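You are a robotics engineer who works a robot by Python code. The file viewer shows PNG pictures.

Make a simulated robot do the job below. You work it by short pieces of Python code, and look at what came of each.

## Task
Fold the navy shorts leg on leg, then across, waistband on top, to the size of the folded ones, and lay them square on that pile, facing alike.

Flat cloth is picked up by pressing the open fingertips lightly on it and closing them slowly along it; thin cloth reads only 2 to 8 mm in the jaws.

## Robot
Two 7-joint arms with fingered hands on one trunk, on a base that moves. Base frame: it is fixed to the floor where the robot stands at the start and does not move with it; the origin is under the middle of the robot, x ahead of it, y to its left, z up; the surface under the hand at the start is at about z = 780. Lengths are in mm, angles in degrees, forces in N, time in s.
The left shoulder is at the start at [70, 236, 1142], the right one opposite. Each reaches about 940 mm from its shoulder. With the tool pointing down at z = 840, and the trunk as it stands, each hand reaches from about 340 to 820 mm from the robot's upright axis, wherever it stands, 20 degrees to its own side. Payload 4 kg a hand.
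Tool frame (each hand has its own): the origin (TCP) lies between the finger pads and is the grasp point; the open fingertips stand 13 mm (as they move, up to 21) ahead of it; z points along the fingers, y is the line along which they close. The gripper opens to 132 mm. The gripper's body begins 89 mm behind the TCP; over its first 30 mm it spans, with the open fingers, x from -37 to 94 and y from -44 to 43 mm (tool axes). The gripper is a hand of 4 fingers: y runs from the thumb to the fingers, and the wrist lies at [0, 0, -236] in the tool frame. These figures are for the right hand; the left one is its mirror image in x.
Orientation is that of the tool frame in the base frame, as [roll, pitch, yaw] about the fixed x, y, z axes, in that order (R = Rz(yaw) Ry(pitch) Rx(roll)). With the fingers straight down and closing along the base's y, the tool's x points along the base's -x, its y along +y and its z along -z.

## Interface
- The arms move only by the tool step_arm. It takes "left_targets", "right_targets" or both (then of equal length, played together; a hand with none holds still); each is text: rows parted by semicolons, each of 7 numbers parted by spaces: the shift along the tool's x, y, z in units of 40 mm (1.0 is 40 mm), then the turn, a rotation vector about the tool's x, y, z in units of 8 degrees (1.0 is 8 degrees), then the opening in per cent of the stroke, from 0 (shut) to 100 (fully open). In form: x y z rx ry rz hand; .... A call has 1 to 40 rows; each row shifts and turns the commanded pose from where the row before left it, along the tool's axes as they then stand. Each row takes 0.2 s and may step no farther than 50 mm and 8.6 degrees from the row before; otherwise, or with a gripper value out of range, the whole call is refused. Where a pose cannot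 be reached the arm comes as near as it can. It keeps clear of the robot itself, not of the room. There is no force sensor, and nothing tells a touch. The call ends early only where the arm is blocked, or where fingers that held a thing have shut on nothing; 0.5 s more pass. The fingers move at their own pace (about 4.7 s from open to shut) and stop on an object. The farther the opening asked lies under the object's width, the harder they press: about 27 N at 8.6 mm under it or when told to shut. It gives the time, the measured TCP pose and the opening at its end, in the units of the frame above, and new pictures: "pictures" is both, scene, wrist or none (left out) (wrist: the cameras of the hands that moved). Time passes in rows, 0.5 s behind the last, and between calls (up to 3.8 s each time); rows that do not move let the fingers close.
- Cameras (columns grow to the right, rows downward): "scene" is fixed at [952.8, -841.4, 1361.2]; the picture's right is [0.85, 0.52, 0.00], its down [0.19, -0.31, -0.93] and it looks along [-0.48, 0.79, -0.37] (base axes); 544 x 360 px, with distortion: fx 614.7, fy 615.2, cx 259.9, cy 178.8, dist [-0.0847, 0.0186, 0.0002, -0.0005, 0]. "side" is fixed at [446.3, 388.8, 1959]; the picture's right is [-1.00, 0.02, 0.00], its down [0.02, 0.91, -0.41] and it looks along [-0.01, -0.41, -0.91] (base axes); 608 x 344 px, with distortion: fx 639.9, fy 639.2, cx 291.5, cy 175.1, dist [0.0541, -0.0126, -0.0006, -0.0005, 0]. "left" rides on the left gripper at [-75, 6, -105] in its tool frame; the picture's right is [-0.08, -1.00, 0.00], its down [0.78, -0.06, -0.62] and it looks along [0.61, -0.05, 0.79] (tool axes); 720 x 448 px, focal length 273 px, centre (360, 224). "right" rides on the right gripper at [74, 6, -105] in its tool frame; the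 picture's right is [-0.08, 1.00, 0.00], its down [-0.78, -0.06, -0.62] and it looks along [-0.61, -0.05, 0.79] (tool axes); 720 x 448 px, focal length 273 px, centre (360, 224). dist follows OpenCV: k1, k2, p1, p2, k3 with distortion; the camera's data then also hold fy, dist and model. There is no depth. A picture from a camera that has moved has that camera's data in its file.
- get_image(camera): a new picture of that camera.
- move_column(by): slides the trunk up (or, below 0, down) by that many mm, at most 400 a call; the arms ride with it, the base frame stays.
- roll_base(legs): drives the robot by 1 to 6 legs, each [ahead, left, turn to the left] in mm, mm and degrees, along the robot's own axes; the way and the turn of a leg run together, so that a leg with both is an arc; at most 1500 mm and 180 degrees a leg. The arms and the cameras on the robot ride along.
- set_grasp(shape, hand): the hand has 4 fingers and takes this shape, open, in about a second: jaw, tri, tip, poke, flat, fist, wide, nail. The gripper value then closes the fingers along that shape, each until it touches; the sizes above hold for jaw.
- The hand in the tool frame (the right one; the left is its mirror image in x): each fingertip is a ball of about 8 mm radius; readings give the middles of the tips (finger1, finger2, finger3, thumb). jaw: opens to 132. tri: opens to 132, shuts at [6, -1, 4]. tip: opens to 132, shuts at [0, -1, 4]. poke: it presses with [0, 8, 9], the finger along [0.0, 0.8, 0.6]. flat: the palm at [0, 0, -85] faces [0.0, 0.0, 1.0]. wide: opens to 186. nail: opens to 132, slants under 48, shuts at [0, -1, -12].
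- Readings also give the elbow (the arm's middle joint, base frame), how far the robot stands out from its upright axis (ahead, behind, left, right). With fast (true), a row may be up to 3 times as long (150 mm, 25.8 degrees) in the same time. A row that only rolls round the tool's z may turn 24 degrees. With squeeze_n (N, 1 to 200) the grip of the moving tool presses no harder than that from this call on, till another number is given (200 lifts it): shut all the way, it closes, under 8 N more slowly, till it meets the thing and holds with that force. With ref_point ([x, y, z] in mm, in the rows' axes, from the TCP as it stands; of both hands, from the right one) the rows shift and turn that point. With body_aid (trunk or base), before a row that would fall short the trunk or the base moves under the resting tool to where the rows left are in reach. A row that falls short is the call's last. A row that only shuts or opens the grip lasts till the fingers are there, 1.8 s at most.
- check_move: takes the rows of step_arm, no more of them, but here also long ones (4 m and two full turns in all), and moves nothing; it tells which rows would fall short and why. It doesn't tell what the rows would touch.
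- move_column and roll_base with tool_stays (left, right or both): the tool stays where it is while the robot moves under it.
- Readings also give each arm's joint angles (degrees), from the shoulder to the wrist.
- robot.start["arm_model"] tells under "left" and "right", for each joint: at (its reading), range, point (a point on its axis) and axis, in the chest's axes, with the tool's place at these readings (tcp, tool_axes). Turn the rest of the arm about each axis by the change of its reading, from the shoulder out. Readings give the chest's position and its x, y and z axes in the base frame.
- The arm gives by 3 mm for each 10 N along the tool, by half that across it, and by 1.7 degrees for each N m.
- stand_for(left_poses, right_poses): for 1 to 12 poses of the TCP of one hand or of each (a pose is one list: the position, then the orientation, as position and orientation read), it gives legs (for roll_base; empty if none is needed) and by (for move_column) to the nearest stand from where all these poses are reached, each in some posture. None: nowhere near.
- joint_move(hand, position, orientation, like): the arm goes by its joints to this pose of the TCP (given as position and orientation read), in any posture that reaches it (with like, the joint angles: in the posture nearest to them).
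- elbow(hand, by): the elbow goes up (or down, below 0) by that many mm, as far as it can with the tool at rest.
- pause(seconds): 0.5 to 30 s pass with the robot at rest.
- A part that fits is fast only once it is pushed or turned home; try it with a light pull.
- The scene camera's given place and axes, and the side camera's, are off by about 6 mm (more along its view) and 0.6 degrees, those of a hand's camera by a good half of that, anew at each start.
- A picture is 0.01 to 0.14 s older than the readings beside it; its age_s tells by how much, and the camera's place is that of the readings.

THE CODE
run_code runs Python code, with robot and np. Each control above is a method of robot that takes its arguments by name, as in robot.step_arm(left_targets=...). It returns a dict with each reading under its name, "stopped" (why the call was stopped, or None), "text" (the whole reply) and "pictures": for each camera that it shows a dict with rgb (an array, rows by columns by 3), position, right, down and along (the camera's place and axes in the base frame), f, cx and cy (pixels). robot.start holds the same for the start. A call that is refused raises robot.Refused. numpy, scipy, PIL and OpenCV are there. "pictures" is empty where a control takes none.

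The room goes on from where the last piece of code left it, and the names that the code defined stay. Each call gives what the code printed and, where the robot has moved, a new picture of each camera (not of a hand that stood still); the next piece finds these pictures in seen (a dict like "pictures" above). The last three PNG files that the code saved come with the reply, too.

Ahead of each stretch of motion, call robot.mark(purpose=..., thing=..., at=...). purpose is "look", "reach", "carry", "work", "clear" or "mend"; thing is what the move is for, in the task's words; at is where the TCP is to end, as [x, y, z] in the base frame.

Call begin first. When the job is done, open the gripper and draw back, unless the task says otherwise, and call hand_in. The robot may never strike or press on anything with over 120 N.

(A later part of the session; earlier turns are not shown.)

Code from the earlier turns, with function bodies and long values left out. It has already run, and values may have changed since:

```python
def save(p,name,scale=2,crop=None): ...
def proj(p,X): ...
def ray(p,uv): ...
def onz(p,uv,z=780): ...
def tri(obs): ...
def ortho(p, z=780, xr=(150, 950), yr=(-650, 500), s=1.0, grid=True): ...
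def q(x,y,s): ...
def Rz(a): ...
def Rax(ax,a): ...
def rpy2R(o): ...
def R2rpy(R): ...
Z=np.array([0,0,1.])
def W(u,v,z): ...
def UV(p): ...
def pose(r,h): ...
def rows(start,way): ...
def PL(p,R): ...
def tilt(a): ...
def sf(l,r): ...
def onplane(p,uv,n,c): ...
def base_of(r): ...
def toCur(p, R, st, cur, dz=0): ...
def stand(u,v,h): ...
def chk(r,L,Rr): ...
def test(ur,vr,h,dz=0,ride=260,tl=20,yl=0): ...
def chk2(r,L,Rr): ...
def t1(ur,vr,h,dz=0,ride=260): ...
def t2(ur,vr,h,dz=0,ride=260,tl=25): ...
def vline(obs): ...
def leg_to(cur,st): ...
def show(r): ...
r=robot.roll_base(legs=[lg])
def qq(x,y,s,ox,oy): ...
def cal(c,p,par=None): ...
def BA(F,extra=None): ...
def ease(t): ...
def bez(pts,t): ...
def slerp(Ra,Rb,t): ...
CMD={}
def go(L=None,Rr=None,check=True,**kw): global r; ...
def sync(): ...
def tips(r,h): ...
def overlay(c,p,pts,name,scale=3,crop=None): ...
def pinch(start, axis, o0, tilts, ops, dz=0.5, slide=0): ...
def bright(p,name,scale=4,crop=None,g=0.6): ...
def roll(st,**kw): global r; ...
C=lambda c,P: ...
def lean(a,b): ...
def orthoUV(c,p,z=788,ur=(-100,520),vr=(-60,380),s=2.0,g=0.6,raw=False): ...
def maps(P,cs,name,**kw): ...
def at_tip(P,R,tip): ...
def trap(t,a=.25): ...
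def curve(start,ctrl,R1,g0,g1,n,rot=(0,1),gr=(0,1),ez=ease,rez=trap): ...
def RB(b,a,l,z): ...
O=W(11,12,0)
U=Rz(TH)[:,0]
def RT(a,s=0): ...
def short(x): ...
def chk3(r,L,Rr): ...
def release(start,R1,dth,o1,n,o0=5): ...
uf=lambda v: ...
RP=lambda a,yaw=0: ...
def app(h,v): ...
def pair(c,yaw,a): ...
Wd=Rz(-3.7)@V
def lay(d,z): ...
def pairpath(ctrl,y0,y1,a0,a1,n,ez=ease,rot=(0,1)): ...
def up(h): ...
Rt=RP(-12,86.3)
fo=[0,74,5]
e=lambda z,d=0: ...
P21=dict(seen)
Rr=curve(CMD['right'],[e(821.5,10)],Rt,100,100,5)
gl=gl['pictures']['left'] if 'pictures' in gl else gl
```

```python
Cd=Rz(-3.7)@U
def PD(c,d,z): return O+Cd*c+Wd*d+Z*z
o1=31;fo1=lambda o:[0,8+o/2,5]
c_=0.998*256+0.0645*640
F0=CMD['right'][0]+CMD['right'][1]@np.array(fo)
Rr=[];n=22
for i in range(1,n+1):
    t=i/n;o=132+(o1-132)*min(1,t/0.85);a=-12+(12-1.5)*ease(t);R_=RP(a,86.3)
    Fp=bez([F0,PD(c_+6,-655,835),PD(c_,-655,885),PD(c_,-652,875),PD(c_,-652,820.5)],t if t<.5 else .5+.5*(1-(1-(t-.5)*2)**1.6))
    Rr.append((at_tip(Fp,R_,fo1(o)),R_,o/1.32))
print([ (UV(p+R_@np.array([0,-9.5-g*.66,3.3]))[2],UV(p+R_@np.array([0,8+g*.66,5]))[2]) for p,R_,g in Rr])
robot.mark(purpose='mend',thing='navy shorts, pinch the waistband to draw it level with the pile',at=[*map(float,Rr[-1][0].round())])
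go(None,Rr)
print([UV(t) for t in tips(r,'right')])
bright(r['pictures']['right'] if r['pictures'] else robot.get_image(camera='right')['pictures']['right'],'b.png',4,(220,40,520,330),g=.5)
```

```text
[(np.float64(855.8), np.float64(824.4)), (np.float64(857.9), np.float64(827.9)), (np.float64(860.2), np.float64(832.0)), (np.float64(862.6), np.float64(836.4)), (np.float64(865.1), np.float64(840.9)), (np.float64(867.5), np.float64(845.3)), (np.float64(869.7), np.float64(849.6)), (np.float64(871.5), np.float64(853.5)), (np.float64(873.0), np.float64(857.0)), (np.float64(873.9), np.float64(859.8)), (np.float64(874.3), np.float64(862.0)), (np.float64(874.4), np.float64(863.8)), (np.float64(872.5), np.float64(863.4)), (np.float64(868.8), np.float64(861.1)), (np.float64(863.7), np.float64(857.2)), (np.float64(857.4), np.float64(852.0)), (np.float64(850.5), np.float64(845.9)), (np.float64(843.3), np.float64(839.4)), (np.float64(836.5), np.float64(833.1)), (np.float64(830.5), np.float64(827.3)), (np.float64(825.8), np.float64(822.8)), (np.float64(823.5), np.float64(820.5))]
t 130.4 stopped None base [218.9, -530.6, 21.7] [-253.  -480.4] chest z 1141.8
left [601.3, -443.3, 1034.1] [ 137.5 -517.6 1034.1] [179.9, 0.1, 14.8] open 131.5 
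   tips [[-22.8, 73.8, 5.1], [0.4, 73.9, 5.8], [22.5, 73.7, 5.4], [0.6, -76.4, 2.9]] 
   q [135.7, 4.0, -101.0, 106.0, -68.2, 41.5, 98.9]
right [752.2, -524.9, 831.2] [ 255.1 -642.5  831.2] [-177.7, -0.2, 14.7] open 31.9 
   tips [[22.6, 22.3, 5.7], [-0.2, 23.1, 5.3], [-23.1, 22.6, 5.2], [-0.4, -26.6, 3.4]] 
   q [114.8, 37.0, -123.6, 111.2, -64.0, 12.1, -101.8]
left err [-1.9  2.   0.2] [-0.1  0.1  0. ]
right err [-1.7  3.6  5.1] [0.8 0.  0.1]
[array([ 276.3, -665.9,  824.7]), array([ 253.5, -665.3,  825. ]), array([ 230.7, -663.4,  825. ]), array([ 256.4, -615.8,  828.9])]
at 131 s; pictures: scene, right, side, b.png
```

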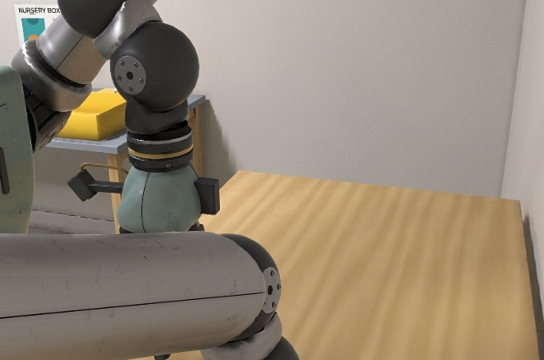

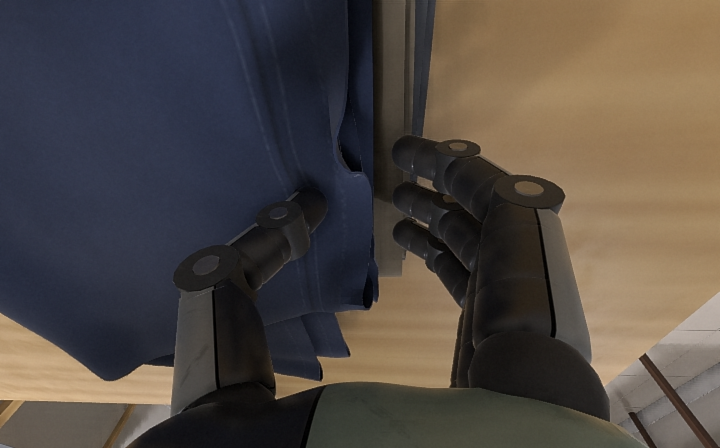

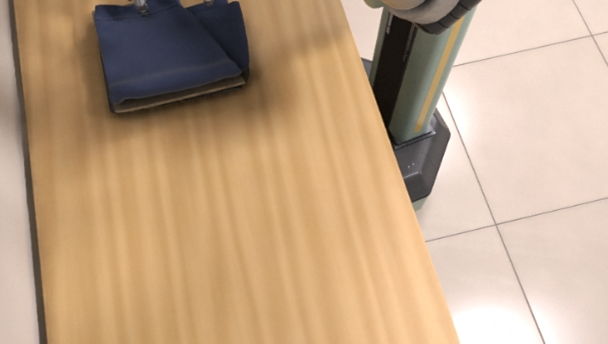

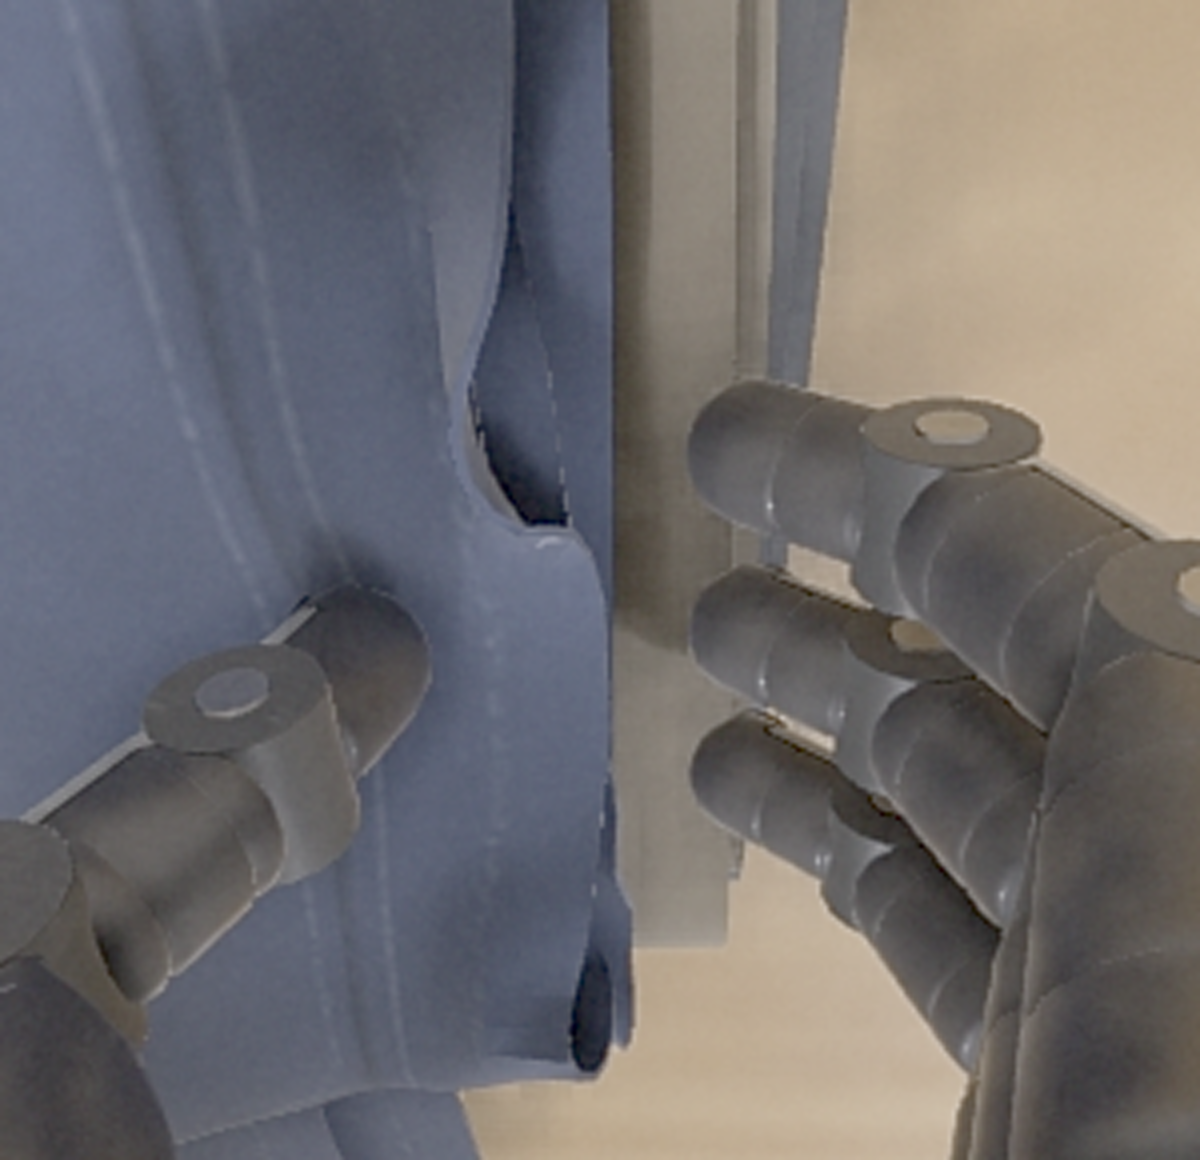

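```python
p,R_=CMD['right'];T0=p+R_@np.array([0,-9.5-o1/2,3.3]);print(UV(T0))
Rr=[]
ops=[31,27,23,19,15,11,6,0,0,0,0];an=[-5,-6,-7,-8,-9,-10,-11,-12,-12,-12,-12]
for i,(o,a) in enumerate(zip(ops,an)):
    R2=RP(a,86.3);Rr.append((at_tip(T0+Z*1.2-Wd*min(5,i*.8),R2,[0,-9.5-max(o,3)/2,3.3]),R2,o/1.32))
go(None,Rr,squeeze_n=14,pictures='wrist')
print([UV(t) for t in tips(r,'right')])
bright(r['pictures']['right'],'a.png',4,(220,40,520,330),g=.5)
if r['right_opening']>1.5:
    p,R_=CMD['right']
    go(None,curve(CMD['right'],[p+Z*13-Wd*2,p+Z*14-Wd*27],R_,0,0,8),pictures='wrist')
    bright(r['pictures']['right'],'b.png',4,(220,40,520,330),g=.5)
    gl=robot.get_image(camera='left');gl=gl['pictures']['left'] if 'pictures' in gl else gl
    bright(gl,'c.png',3.5,(170,0,520,300))
```

```text
[ 257.2 -621.5  823.5]
t 137.0 stopped None base [218.9, -530.6, 21.7] [-253.  -480.4] chest z 1141.5
left [602.1, -443.9, 1034.4] [ 138.  -518.5 1034.4] [179.9, 0.2, 14.8] open 131.5 
   tips [[-22.8, 73.8, 5.1], [0.4, 73.9, 5.8], [22.5, 73.7, 5.4], [0.6, -76.4, 2.9]] 
   q [135.7, 4.1, -101.0, 106.0, -68.2, 41.5, 98.9]
right [750.7, -520.2, 827.6] [ 255.2 -637.6  827.6] [-168.2, 0.1, 14.7] open 12.2 
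   tips [[22.7, 8.3, 2.9], [0.3, 11.9, 4.5], [-23.0, 10.1, 2.9], [-0.2, -7.5, -0.2]] 
   q [113.0, 44.7, -122.5, 112.6, -57.9, 12.3, -106.0]
left err [-1.1  1.4  0.5] [-0.1  0.2  0. ]
right err [-1. -0.  2.] [-0.2  0.   0.1]
[array([ 277.3, -646.5,  823. ]), array([ 254.8, -648.3,  820.8]), array([ 231.6, -645.4,  822.7]), array([ 255.4, -630.3,  829.3])]
t 139.3 stopped None base [218.9, -530.6, 21.7] [-253.  -480.4] chest z 1141.5
left [602.3, -443.7, 1034.3] [ 138.3 -518.3 1034.3] [179.9, 0.2, 14.8] open 131.5 
   tips [[-22.8, 73.8, 5.1], [0.4, 73.9, 5.8], [22.5, 73.7, 5.4], [0.6, -76.4, 2.9]] 
   q [135.7, 4.1, -100.9, 106.1, -68.2, 41.5, 99.0]
right [757.5, -544.8, 839.4] [ 253.9 -663.   839.4] [-168.1, 0.2, 14.7] open 4.6 
   tips [[23.7, 3.6, 2.7], [-0.2, 12.3, 6.3], [-23.2, 5.4, 2.9], [-0.5, -6.5, 0.9]] 
   q [115.2, 48.6, -123.0, 113.4, -59.8, 13.8, -109.2]
left err [-0.9  1.6  0.4] [-0.1  0.2  0. ]
right err [-1.   1.5 -0.2] [-0.1  0.2  0.1]
at 139 s; pictures: scene, right, side, a.png, b.png, c.png
```

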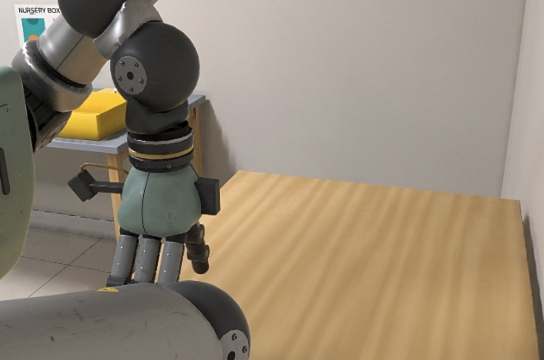

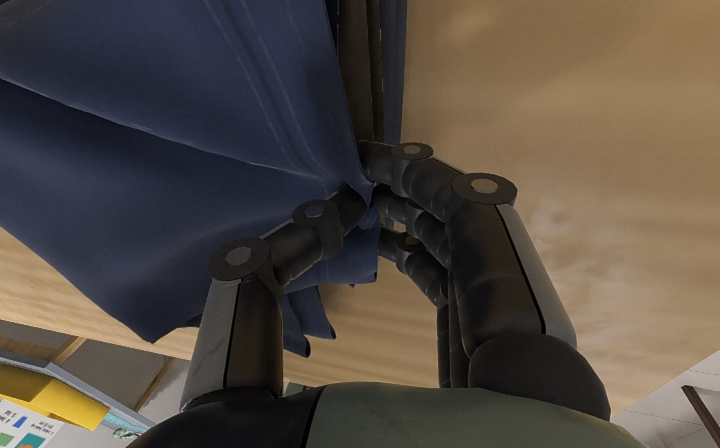

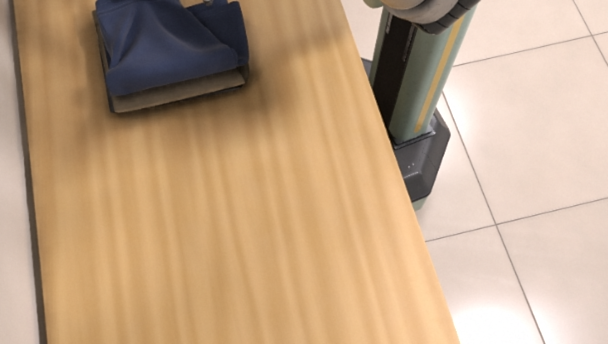

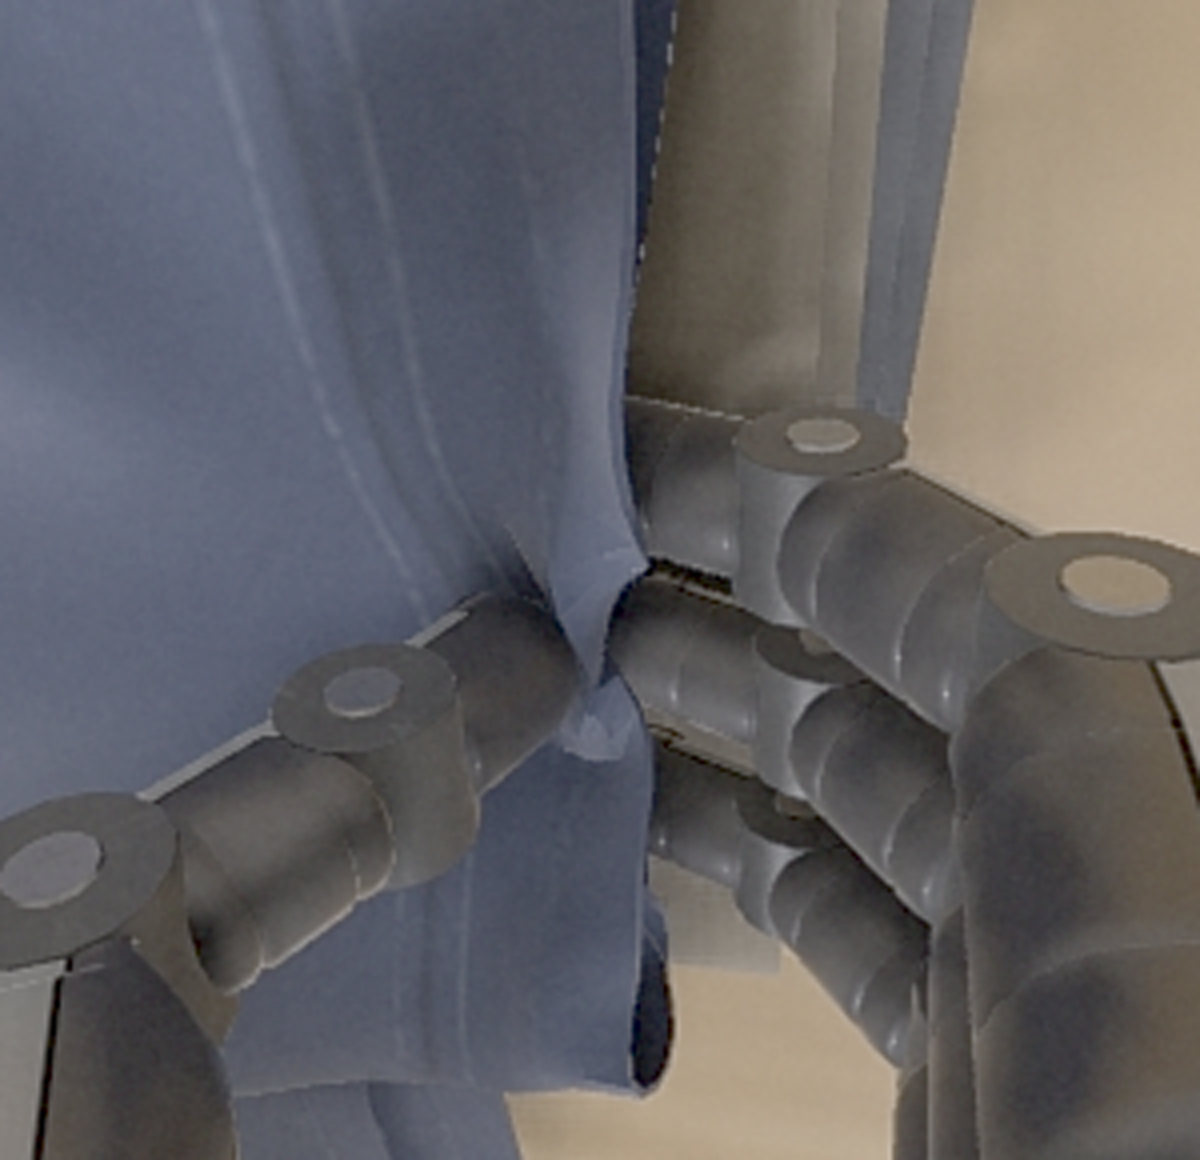

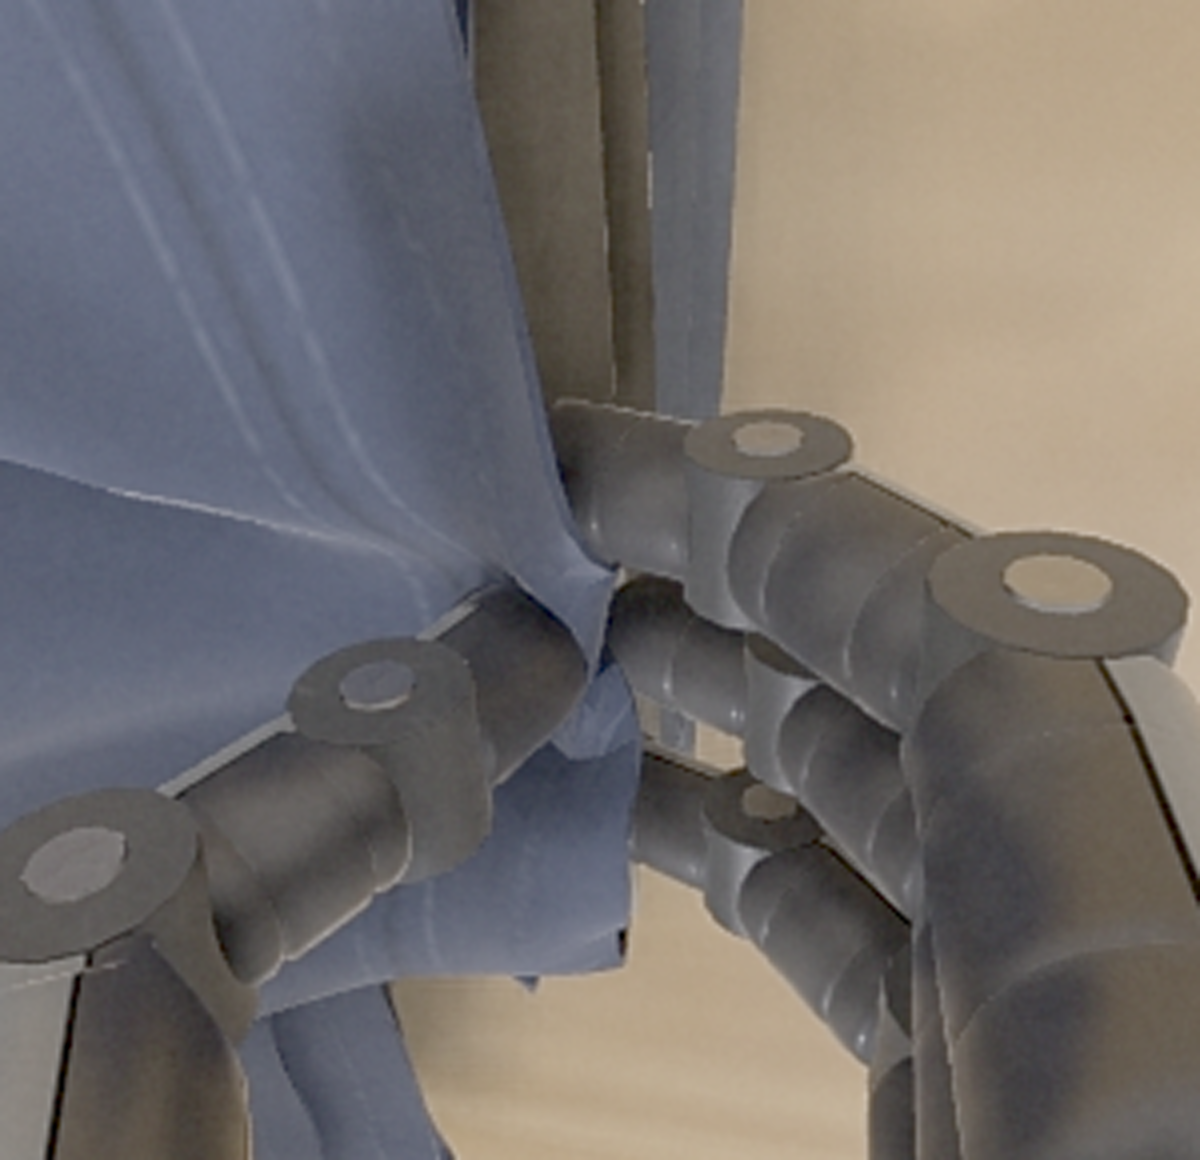

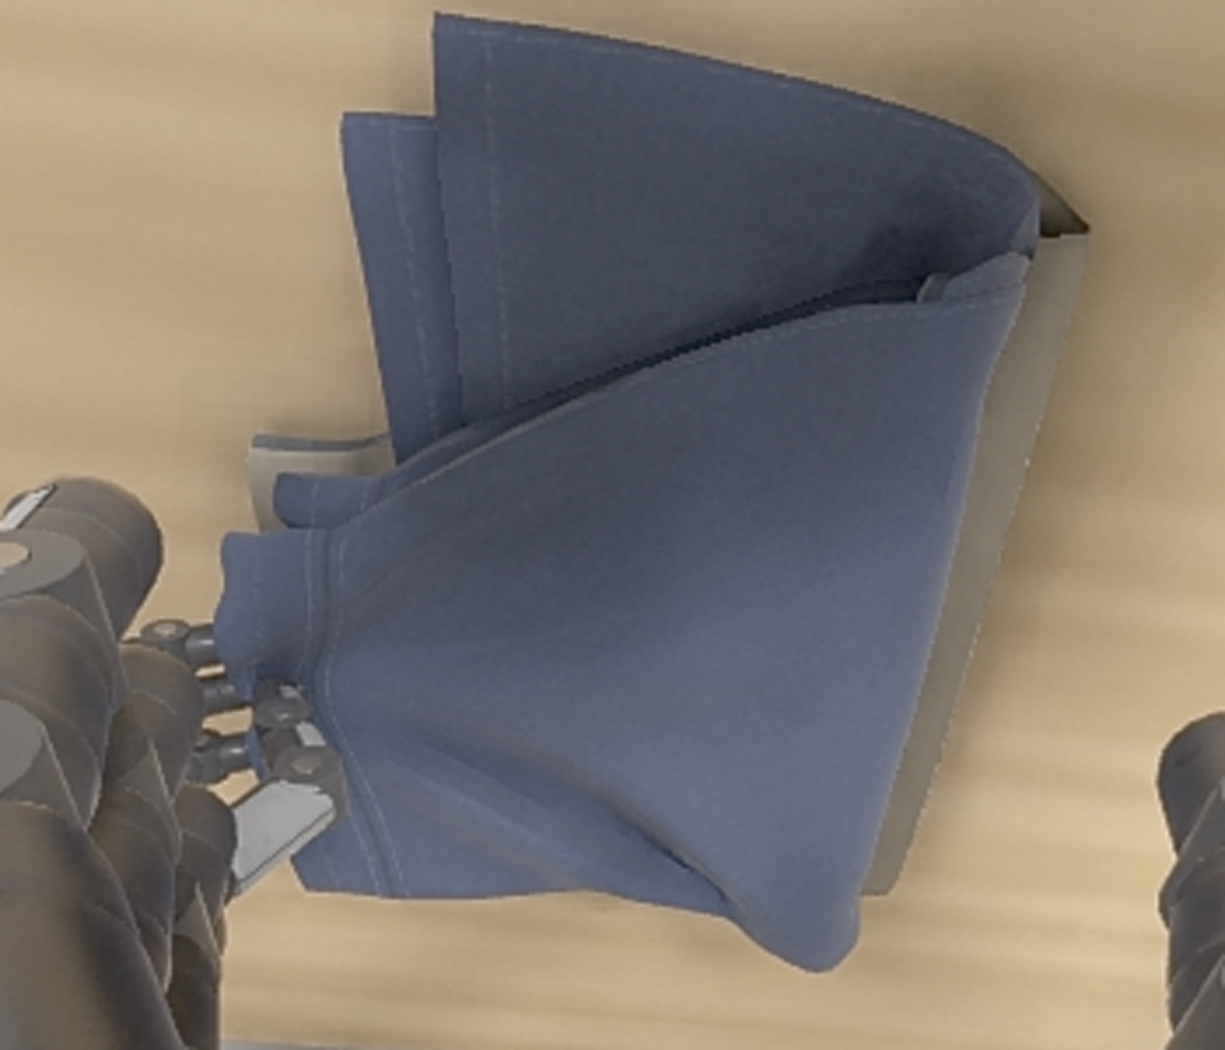

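```python
P22=dict(seen);P22['left']=gl
def CD(p): d=np.asarray(p)-O;return np.array([d@Cd,d@Wd,p[2]]).round(1)
bright(P22['side'],'a.png',7,(80,0,270,125));bright(P22['right'],'b.png',3,(0,0,450,380),g=.5)
l_,r_,s_=C('left',P22),C('right',P22),C('side',P22)
print('near fold',CD(tri([(l_,qq(1027,258,3.5,170,0)),(r_,(153,343))])[0]))
for uv in[(985,400),(930,640),(880,840),(857,930),(815,972)]: print(uv,CD(onz(l_,qq(*uv,3.5,170,0),840)))
print('waist',CD(onz(l_,qq(224,537,3.5,170,0),835)),CD(onz(l_,qq(306,890,3.5,170,0),838)),CD(onz(l_,qq(275,478,3.5,170,0),828)))
```

```text
near fold [ 131.5 -422.   856.3]
(985, 400) [ 174.5 -413.7  840. ]
(930, 640) [ 256.3 -409.9  840. ]
(880, 840) [ 350.1 -407.2  840. ]
(857, 930) [ 403.6 -405.9  840. ]
(815, 972) [ 433.  -419.7  840. ]
waist [ 239.6 -653.2  835. ] [ 400.8 -649.3  838. ] [ 220.7 -635.4  828. ]
at 139 s; pictures: a.png, b.png
```

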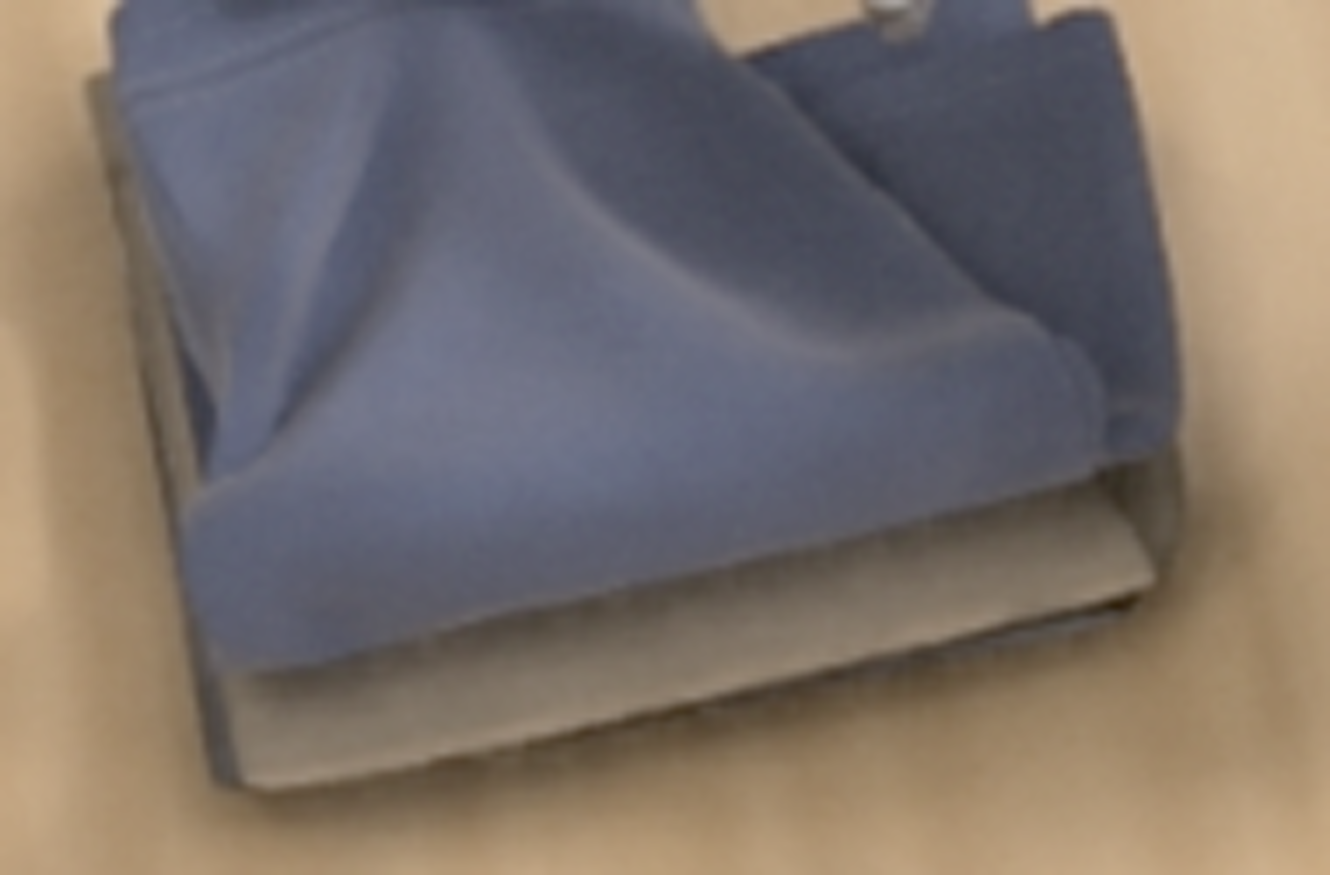

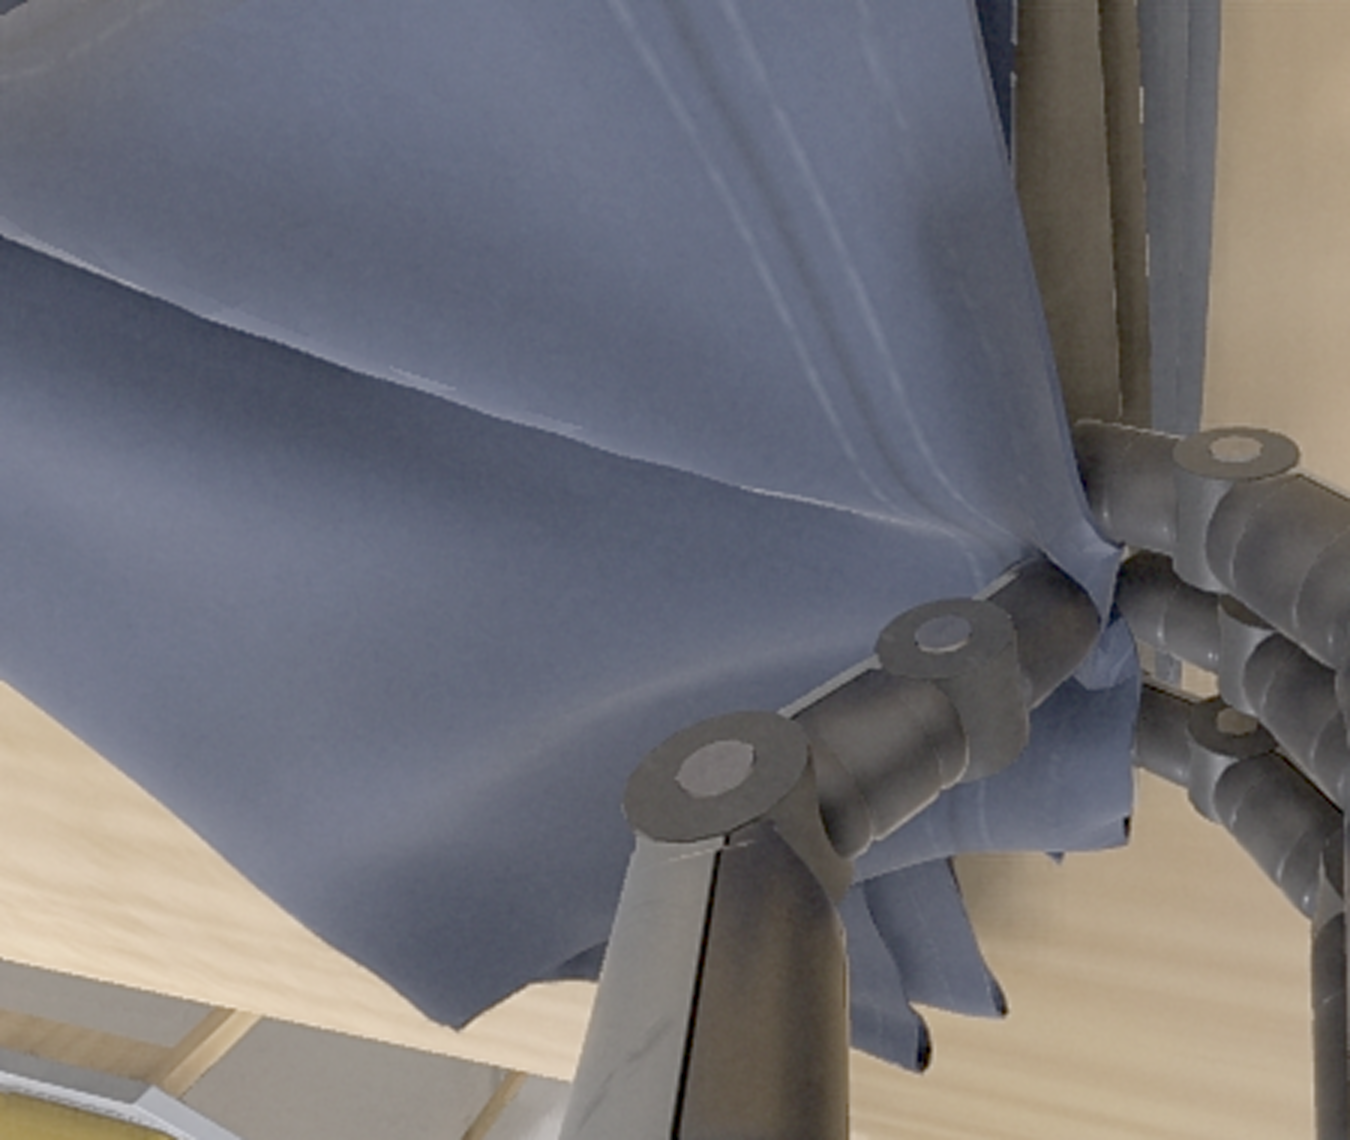

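```python
p,R_=CMD['right']
robot.mark(purpose='mend',thing='navy shorts, ease the waistband back flat',at=[*map(float,(p+Wd*17-Z*8).round())])
go(None,curve(CMD['right'],[p+Wd*12,p+Wd*17-Z*7],R_,0,0,6),pictures='both')
gl=robot.get_image(camera='left');gl=gl['pictures']['left'] if 'pictures' in gl else gl
bright(gl,'c.png',3.5,(170,0,520,300));bright(robot.get_image(camera='side')['pictures']['side'],'a.png',7,(80,0,270,125))
```

```text
t 140.9 stopped None base [218.9, -530.6, 21.7] [-253.  -480.4] chest z 1141.5
left [602.3, -443.9, 1034.3] [ 138.2 -518.5 1034.3] [179.9, 0.2, 14.8] open 131.5 
   tips [[-22.8, 73.8, 5.1], [0.4, 73.9, 5.8], [22.5, 73.7, 5.4], [0.6, -76.4, 2.9]] 
   q [135.7, 4.1, -100.9, 106.1, -68.2, 41.5, 99.0]
right [752.7, -529.3, 832.4] [ 254.2 -646.8  832.4] [-168.1, 0.2, 14.7] open 3.8 
   tips [[23.5, 3.1, 1.6], [-0.2, 12.3, 6.3], [-23.2, 5.4, 2.9], [-0.2, -6.5, 1.3]] 
   q [113.6, 46.4, -122.2, 113.1, -58.9, 12.8, -107.2]
left err [-0.9  1.4  0.4] [-0.1  0.2  0. ]
right err [-1.5  0.6 -0.2] [-0.1  0.2  0.1]
at 141 s; pictures: scene, right, side, c.png, a.png
```

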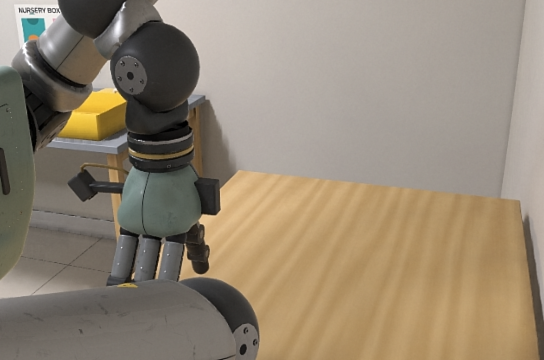

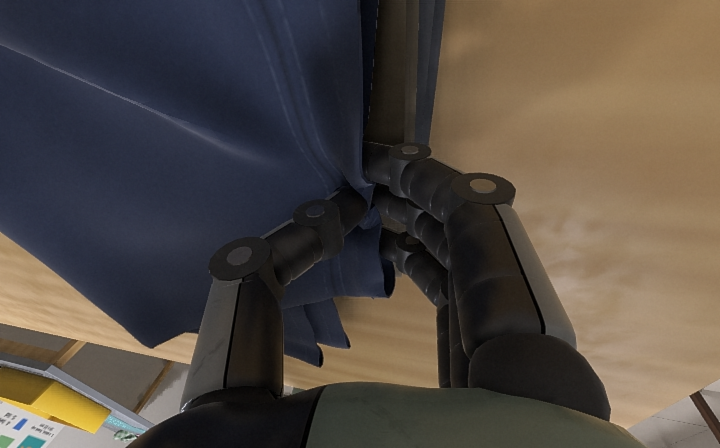

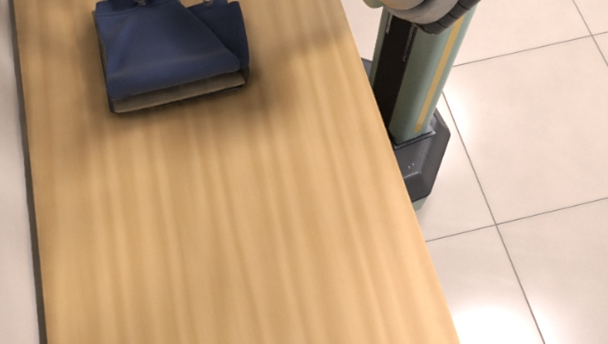

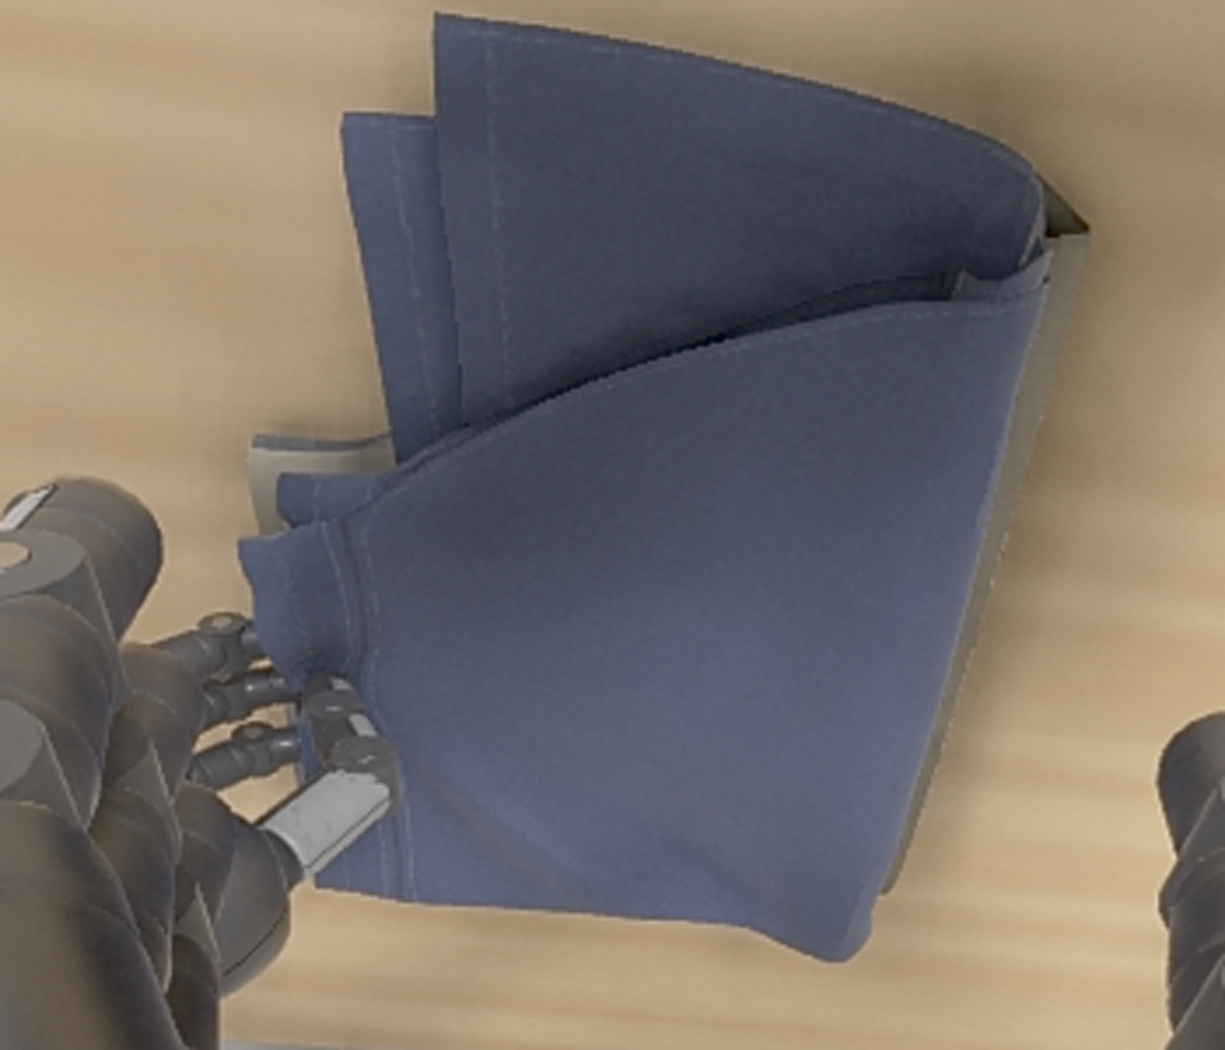

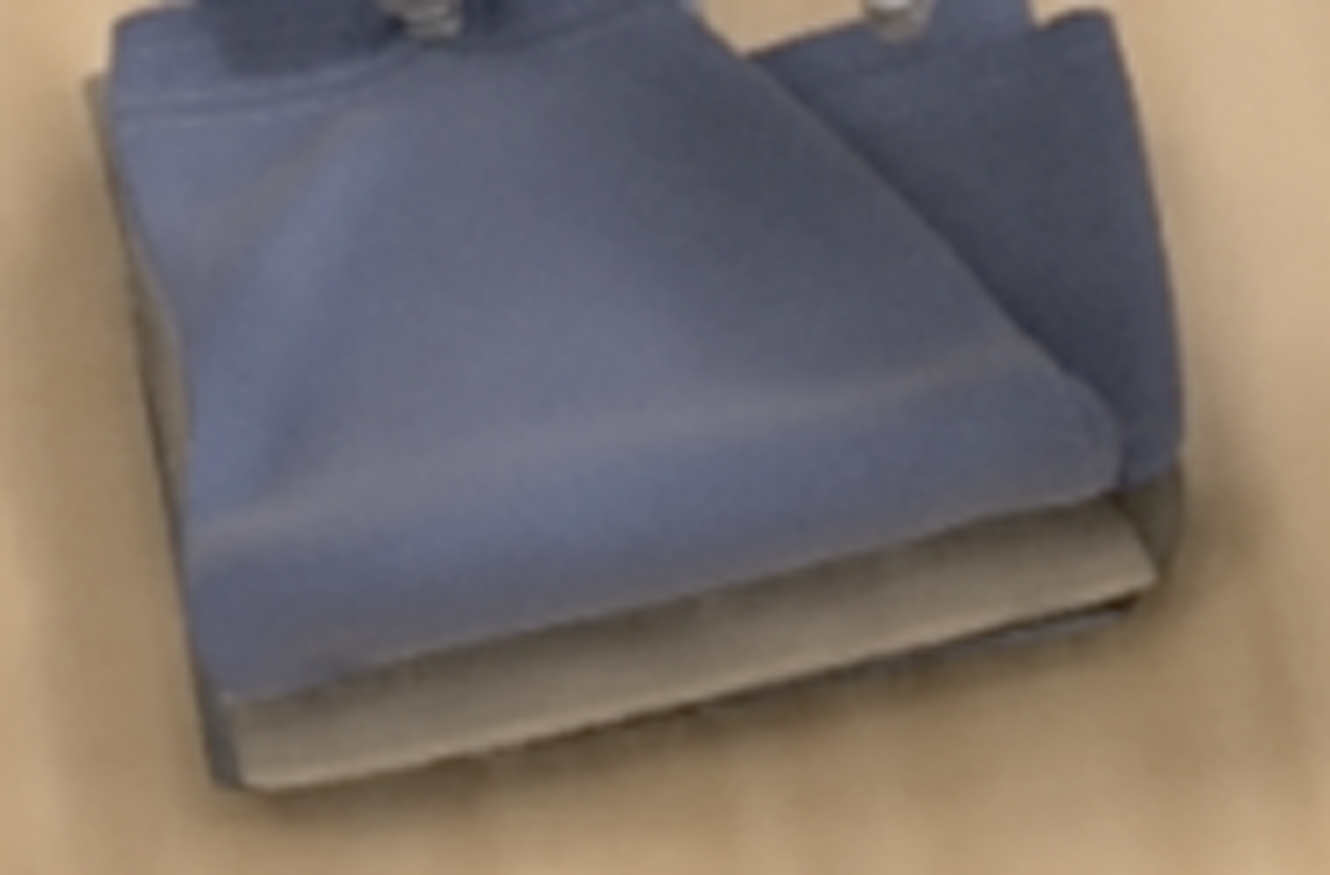

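```python
p,R_=CMD['right'];T0=p+R_@np.array([0,-6.5,1.3]);print(CD(T0))
Rr=[]
for i in range(1,8):
    t=i/7;o=4+34*t;R2=RP(-12+17*min(1,t*1.4),86.3);w=min(1,t*2.5)
    Rr.append((at_tip(T0-Z*3*t-Wd*3*t,R2,(1-w)*np.array([0,-6.5,1.3])+w*np.array([0,-9.5-o/2,3.3])),R2,o/1.32))
p1,R1,g1=Rr[-1]
Rr+=curve((p1,R1),[p1-Wd*28-Z*2,p1-Wd*40-Z*2,p1-Wd*40+Z*30],R1,g1,g1,8)
p2=Rr[-1][0];pe=W(331,-545,1034)
Rr+=curve((p2,R1),[p2+Z*120,pe],RP(0,86.5),g1,100,16)
robot.mark(purpose='clear',thing='navy shorts, let go of the waistband',at=[*map(float,pe.round())])
go(None,Rr,pictures='both')
gl=robot.get_image(camera='left')['pictures']['left']
bright(gl,'c.png',3.5,(170,0,520,300));bright(robot.get_image(camera='side')['pictures']['side'],'a.png',7,(80,0,270,125));bright(r['pictures']['right'],'b.png',4,(200,10,520,290))
```

```text
[ 296.8 -623.4  832.7]
t 147.6 stopped None base [218.9, -530.6, 21.7] [-253.  -480.4] chest z 1142.3
left [602.2, -443.2, 1034.0] [ 138.4 -517.8 1034. ] [179.9, 0.2, 14.8] open 131.5 
   tips [[-22.8, 73.8, 5.1], [0.4, 73.9, 5.8], [22.5, 73.7, 5.4], [0.6, -76.4, 2.9]] 
   q [135.7, 4.0, -100.9, 106.1, -68.2, 41.4, 99.1]
right [792.3, -406.5, 1033.3] [ 330.4 -542.7 1033.3] [180.0, 0.1, 14.6] open 97.7 
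   tips [[23.3, 59.9, 5.2], [-0.7, 59.8, 5.7], [-23.2, 59.9, 6.3], [0.0, -60.6, 3.9]] 
   q [132.2, 11.4, -123.9, 81.1, -74.0, 44.1, -109.7]
left err [-1.   2.1  0.1] [-0.1  0.2  0. ]
right err [-1.3  2.  -0.7] [-0.   0.1 -0.2]
at 148 s; pictures: scene, right, side, c.png, a.png, b.png
```

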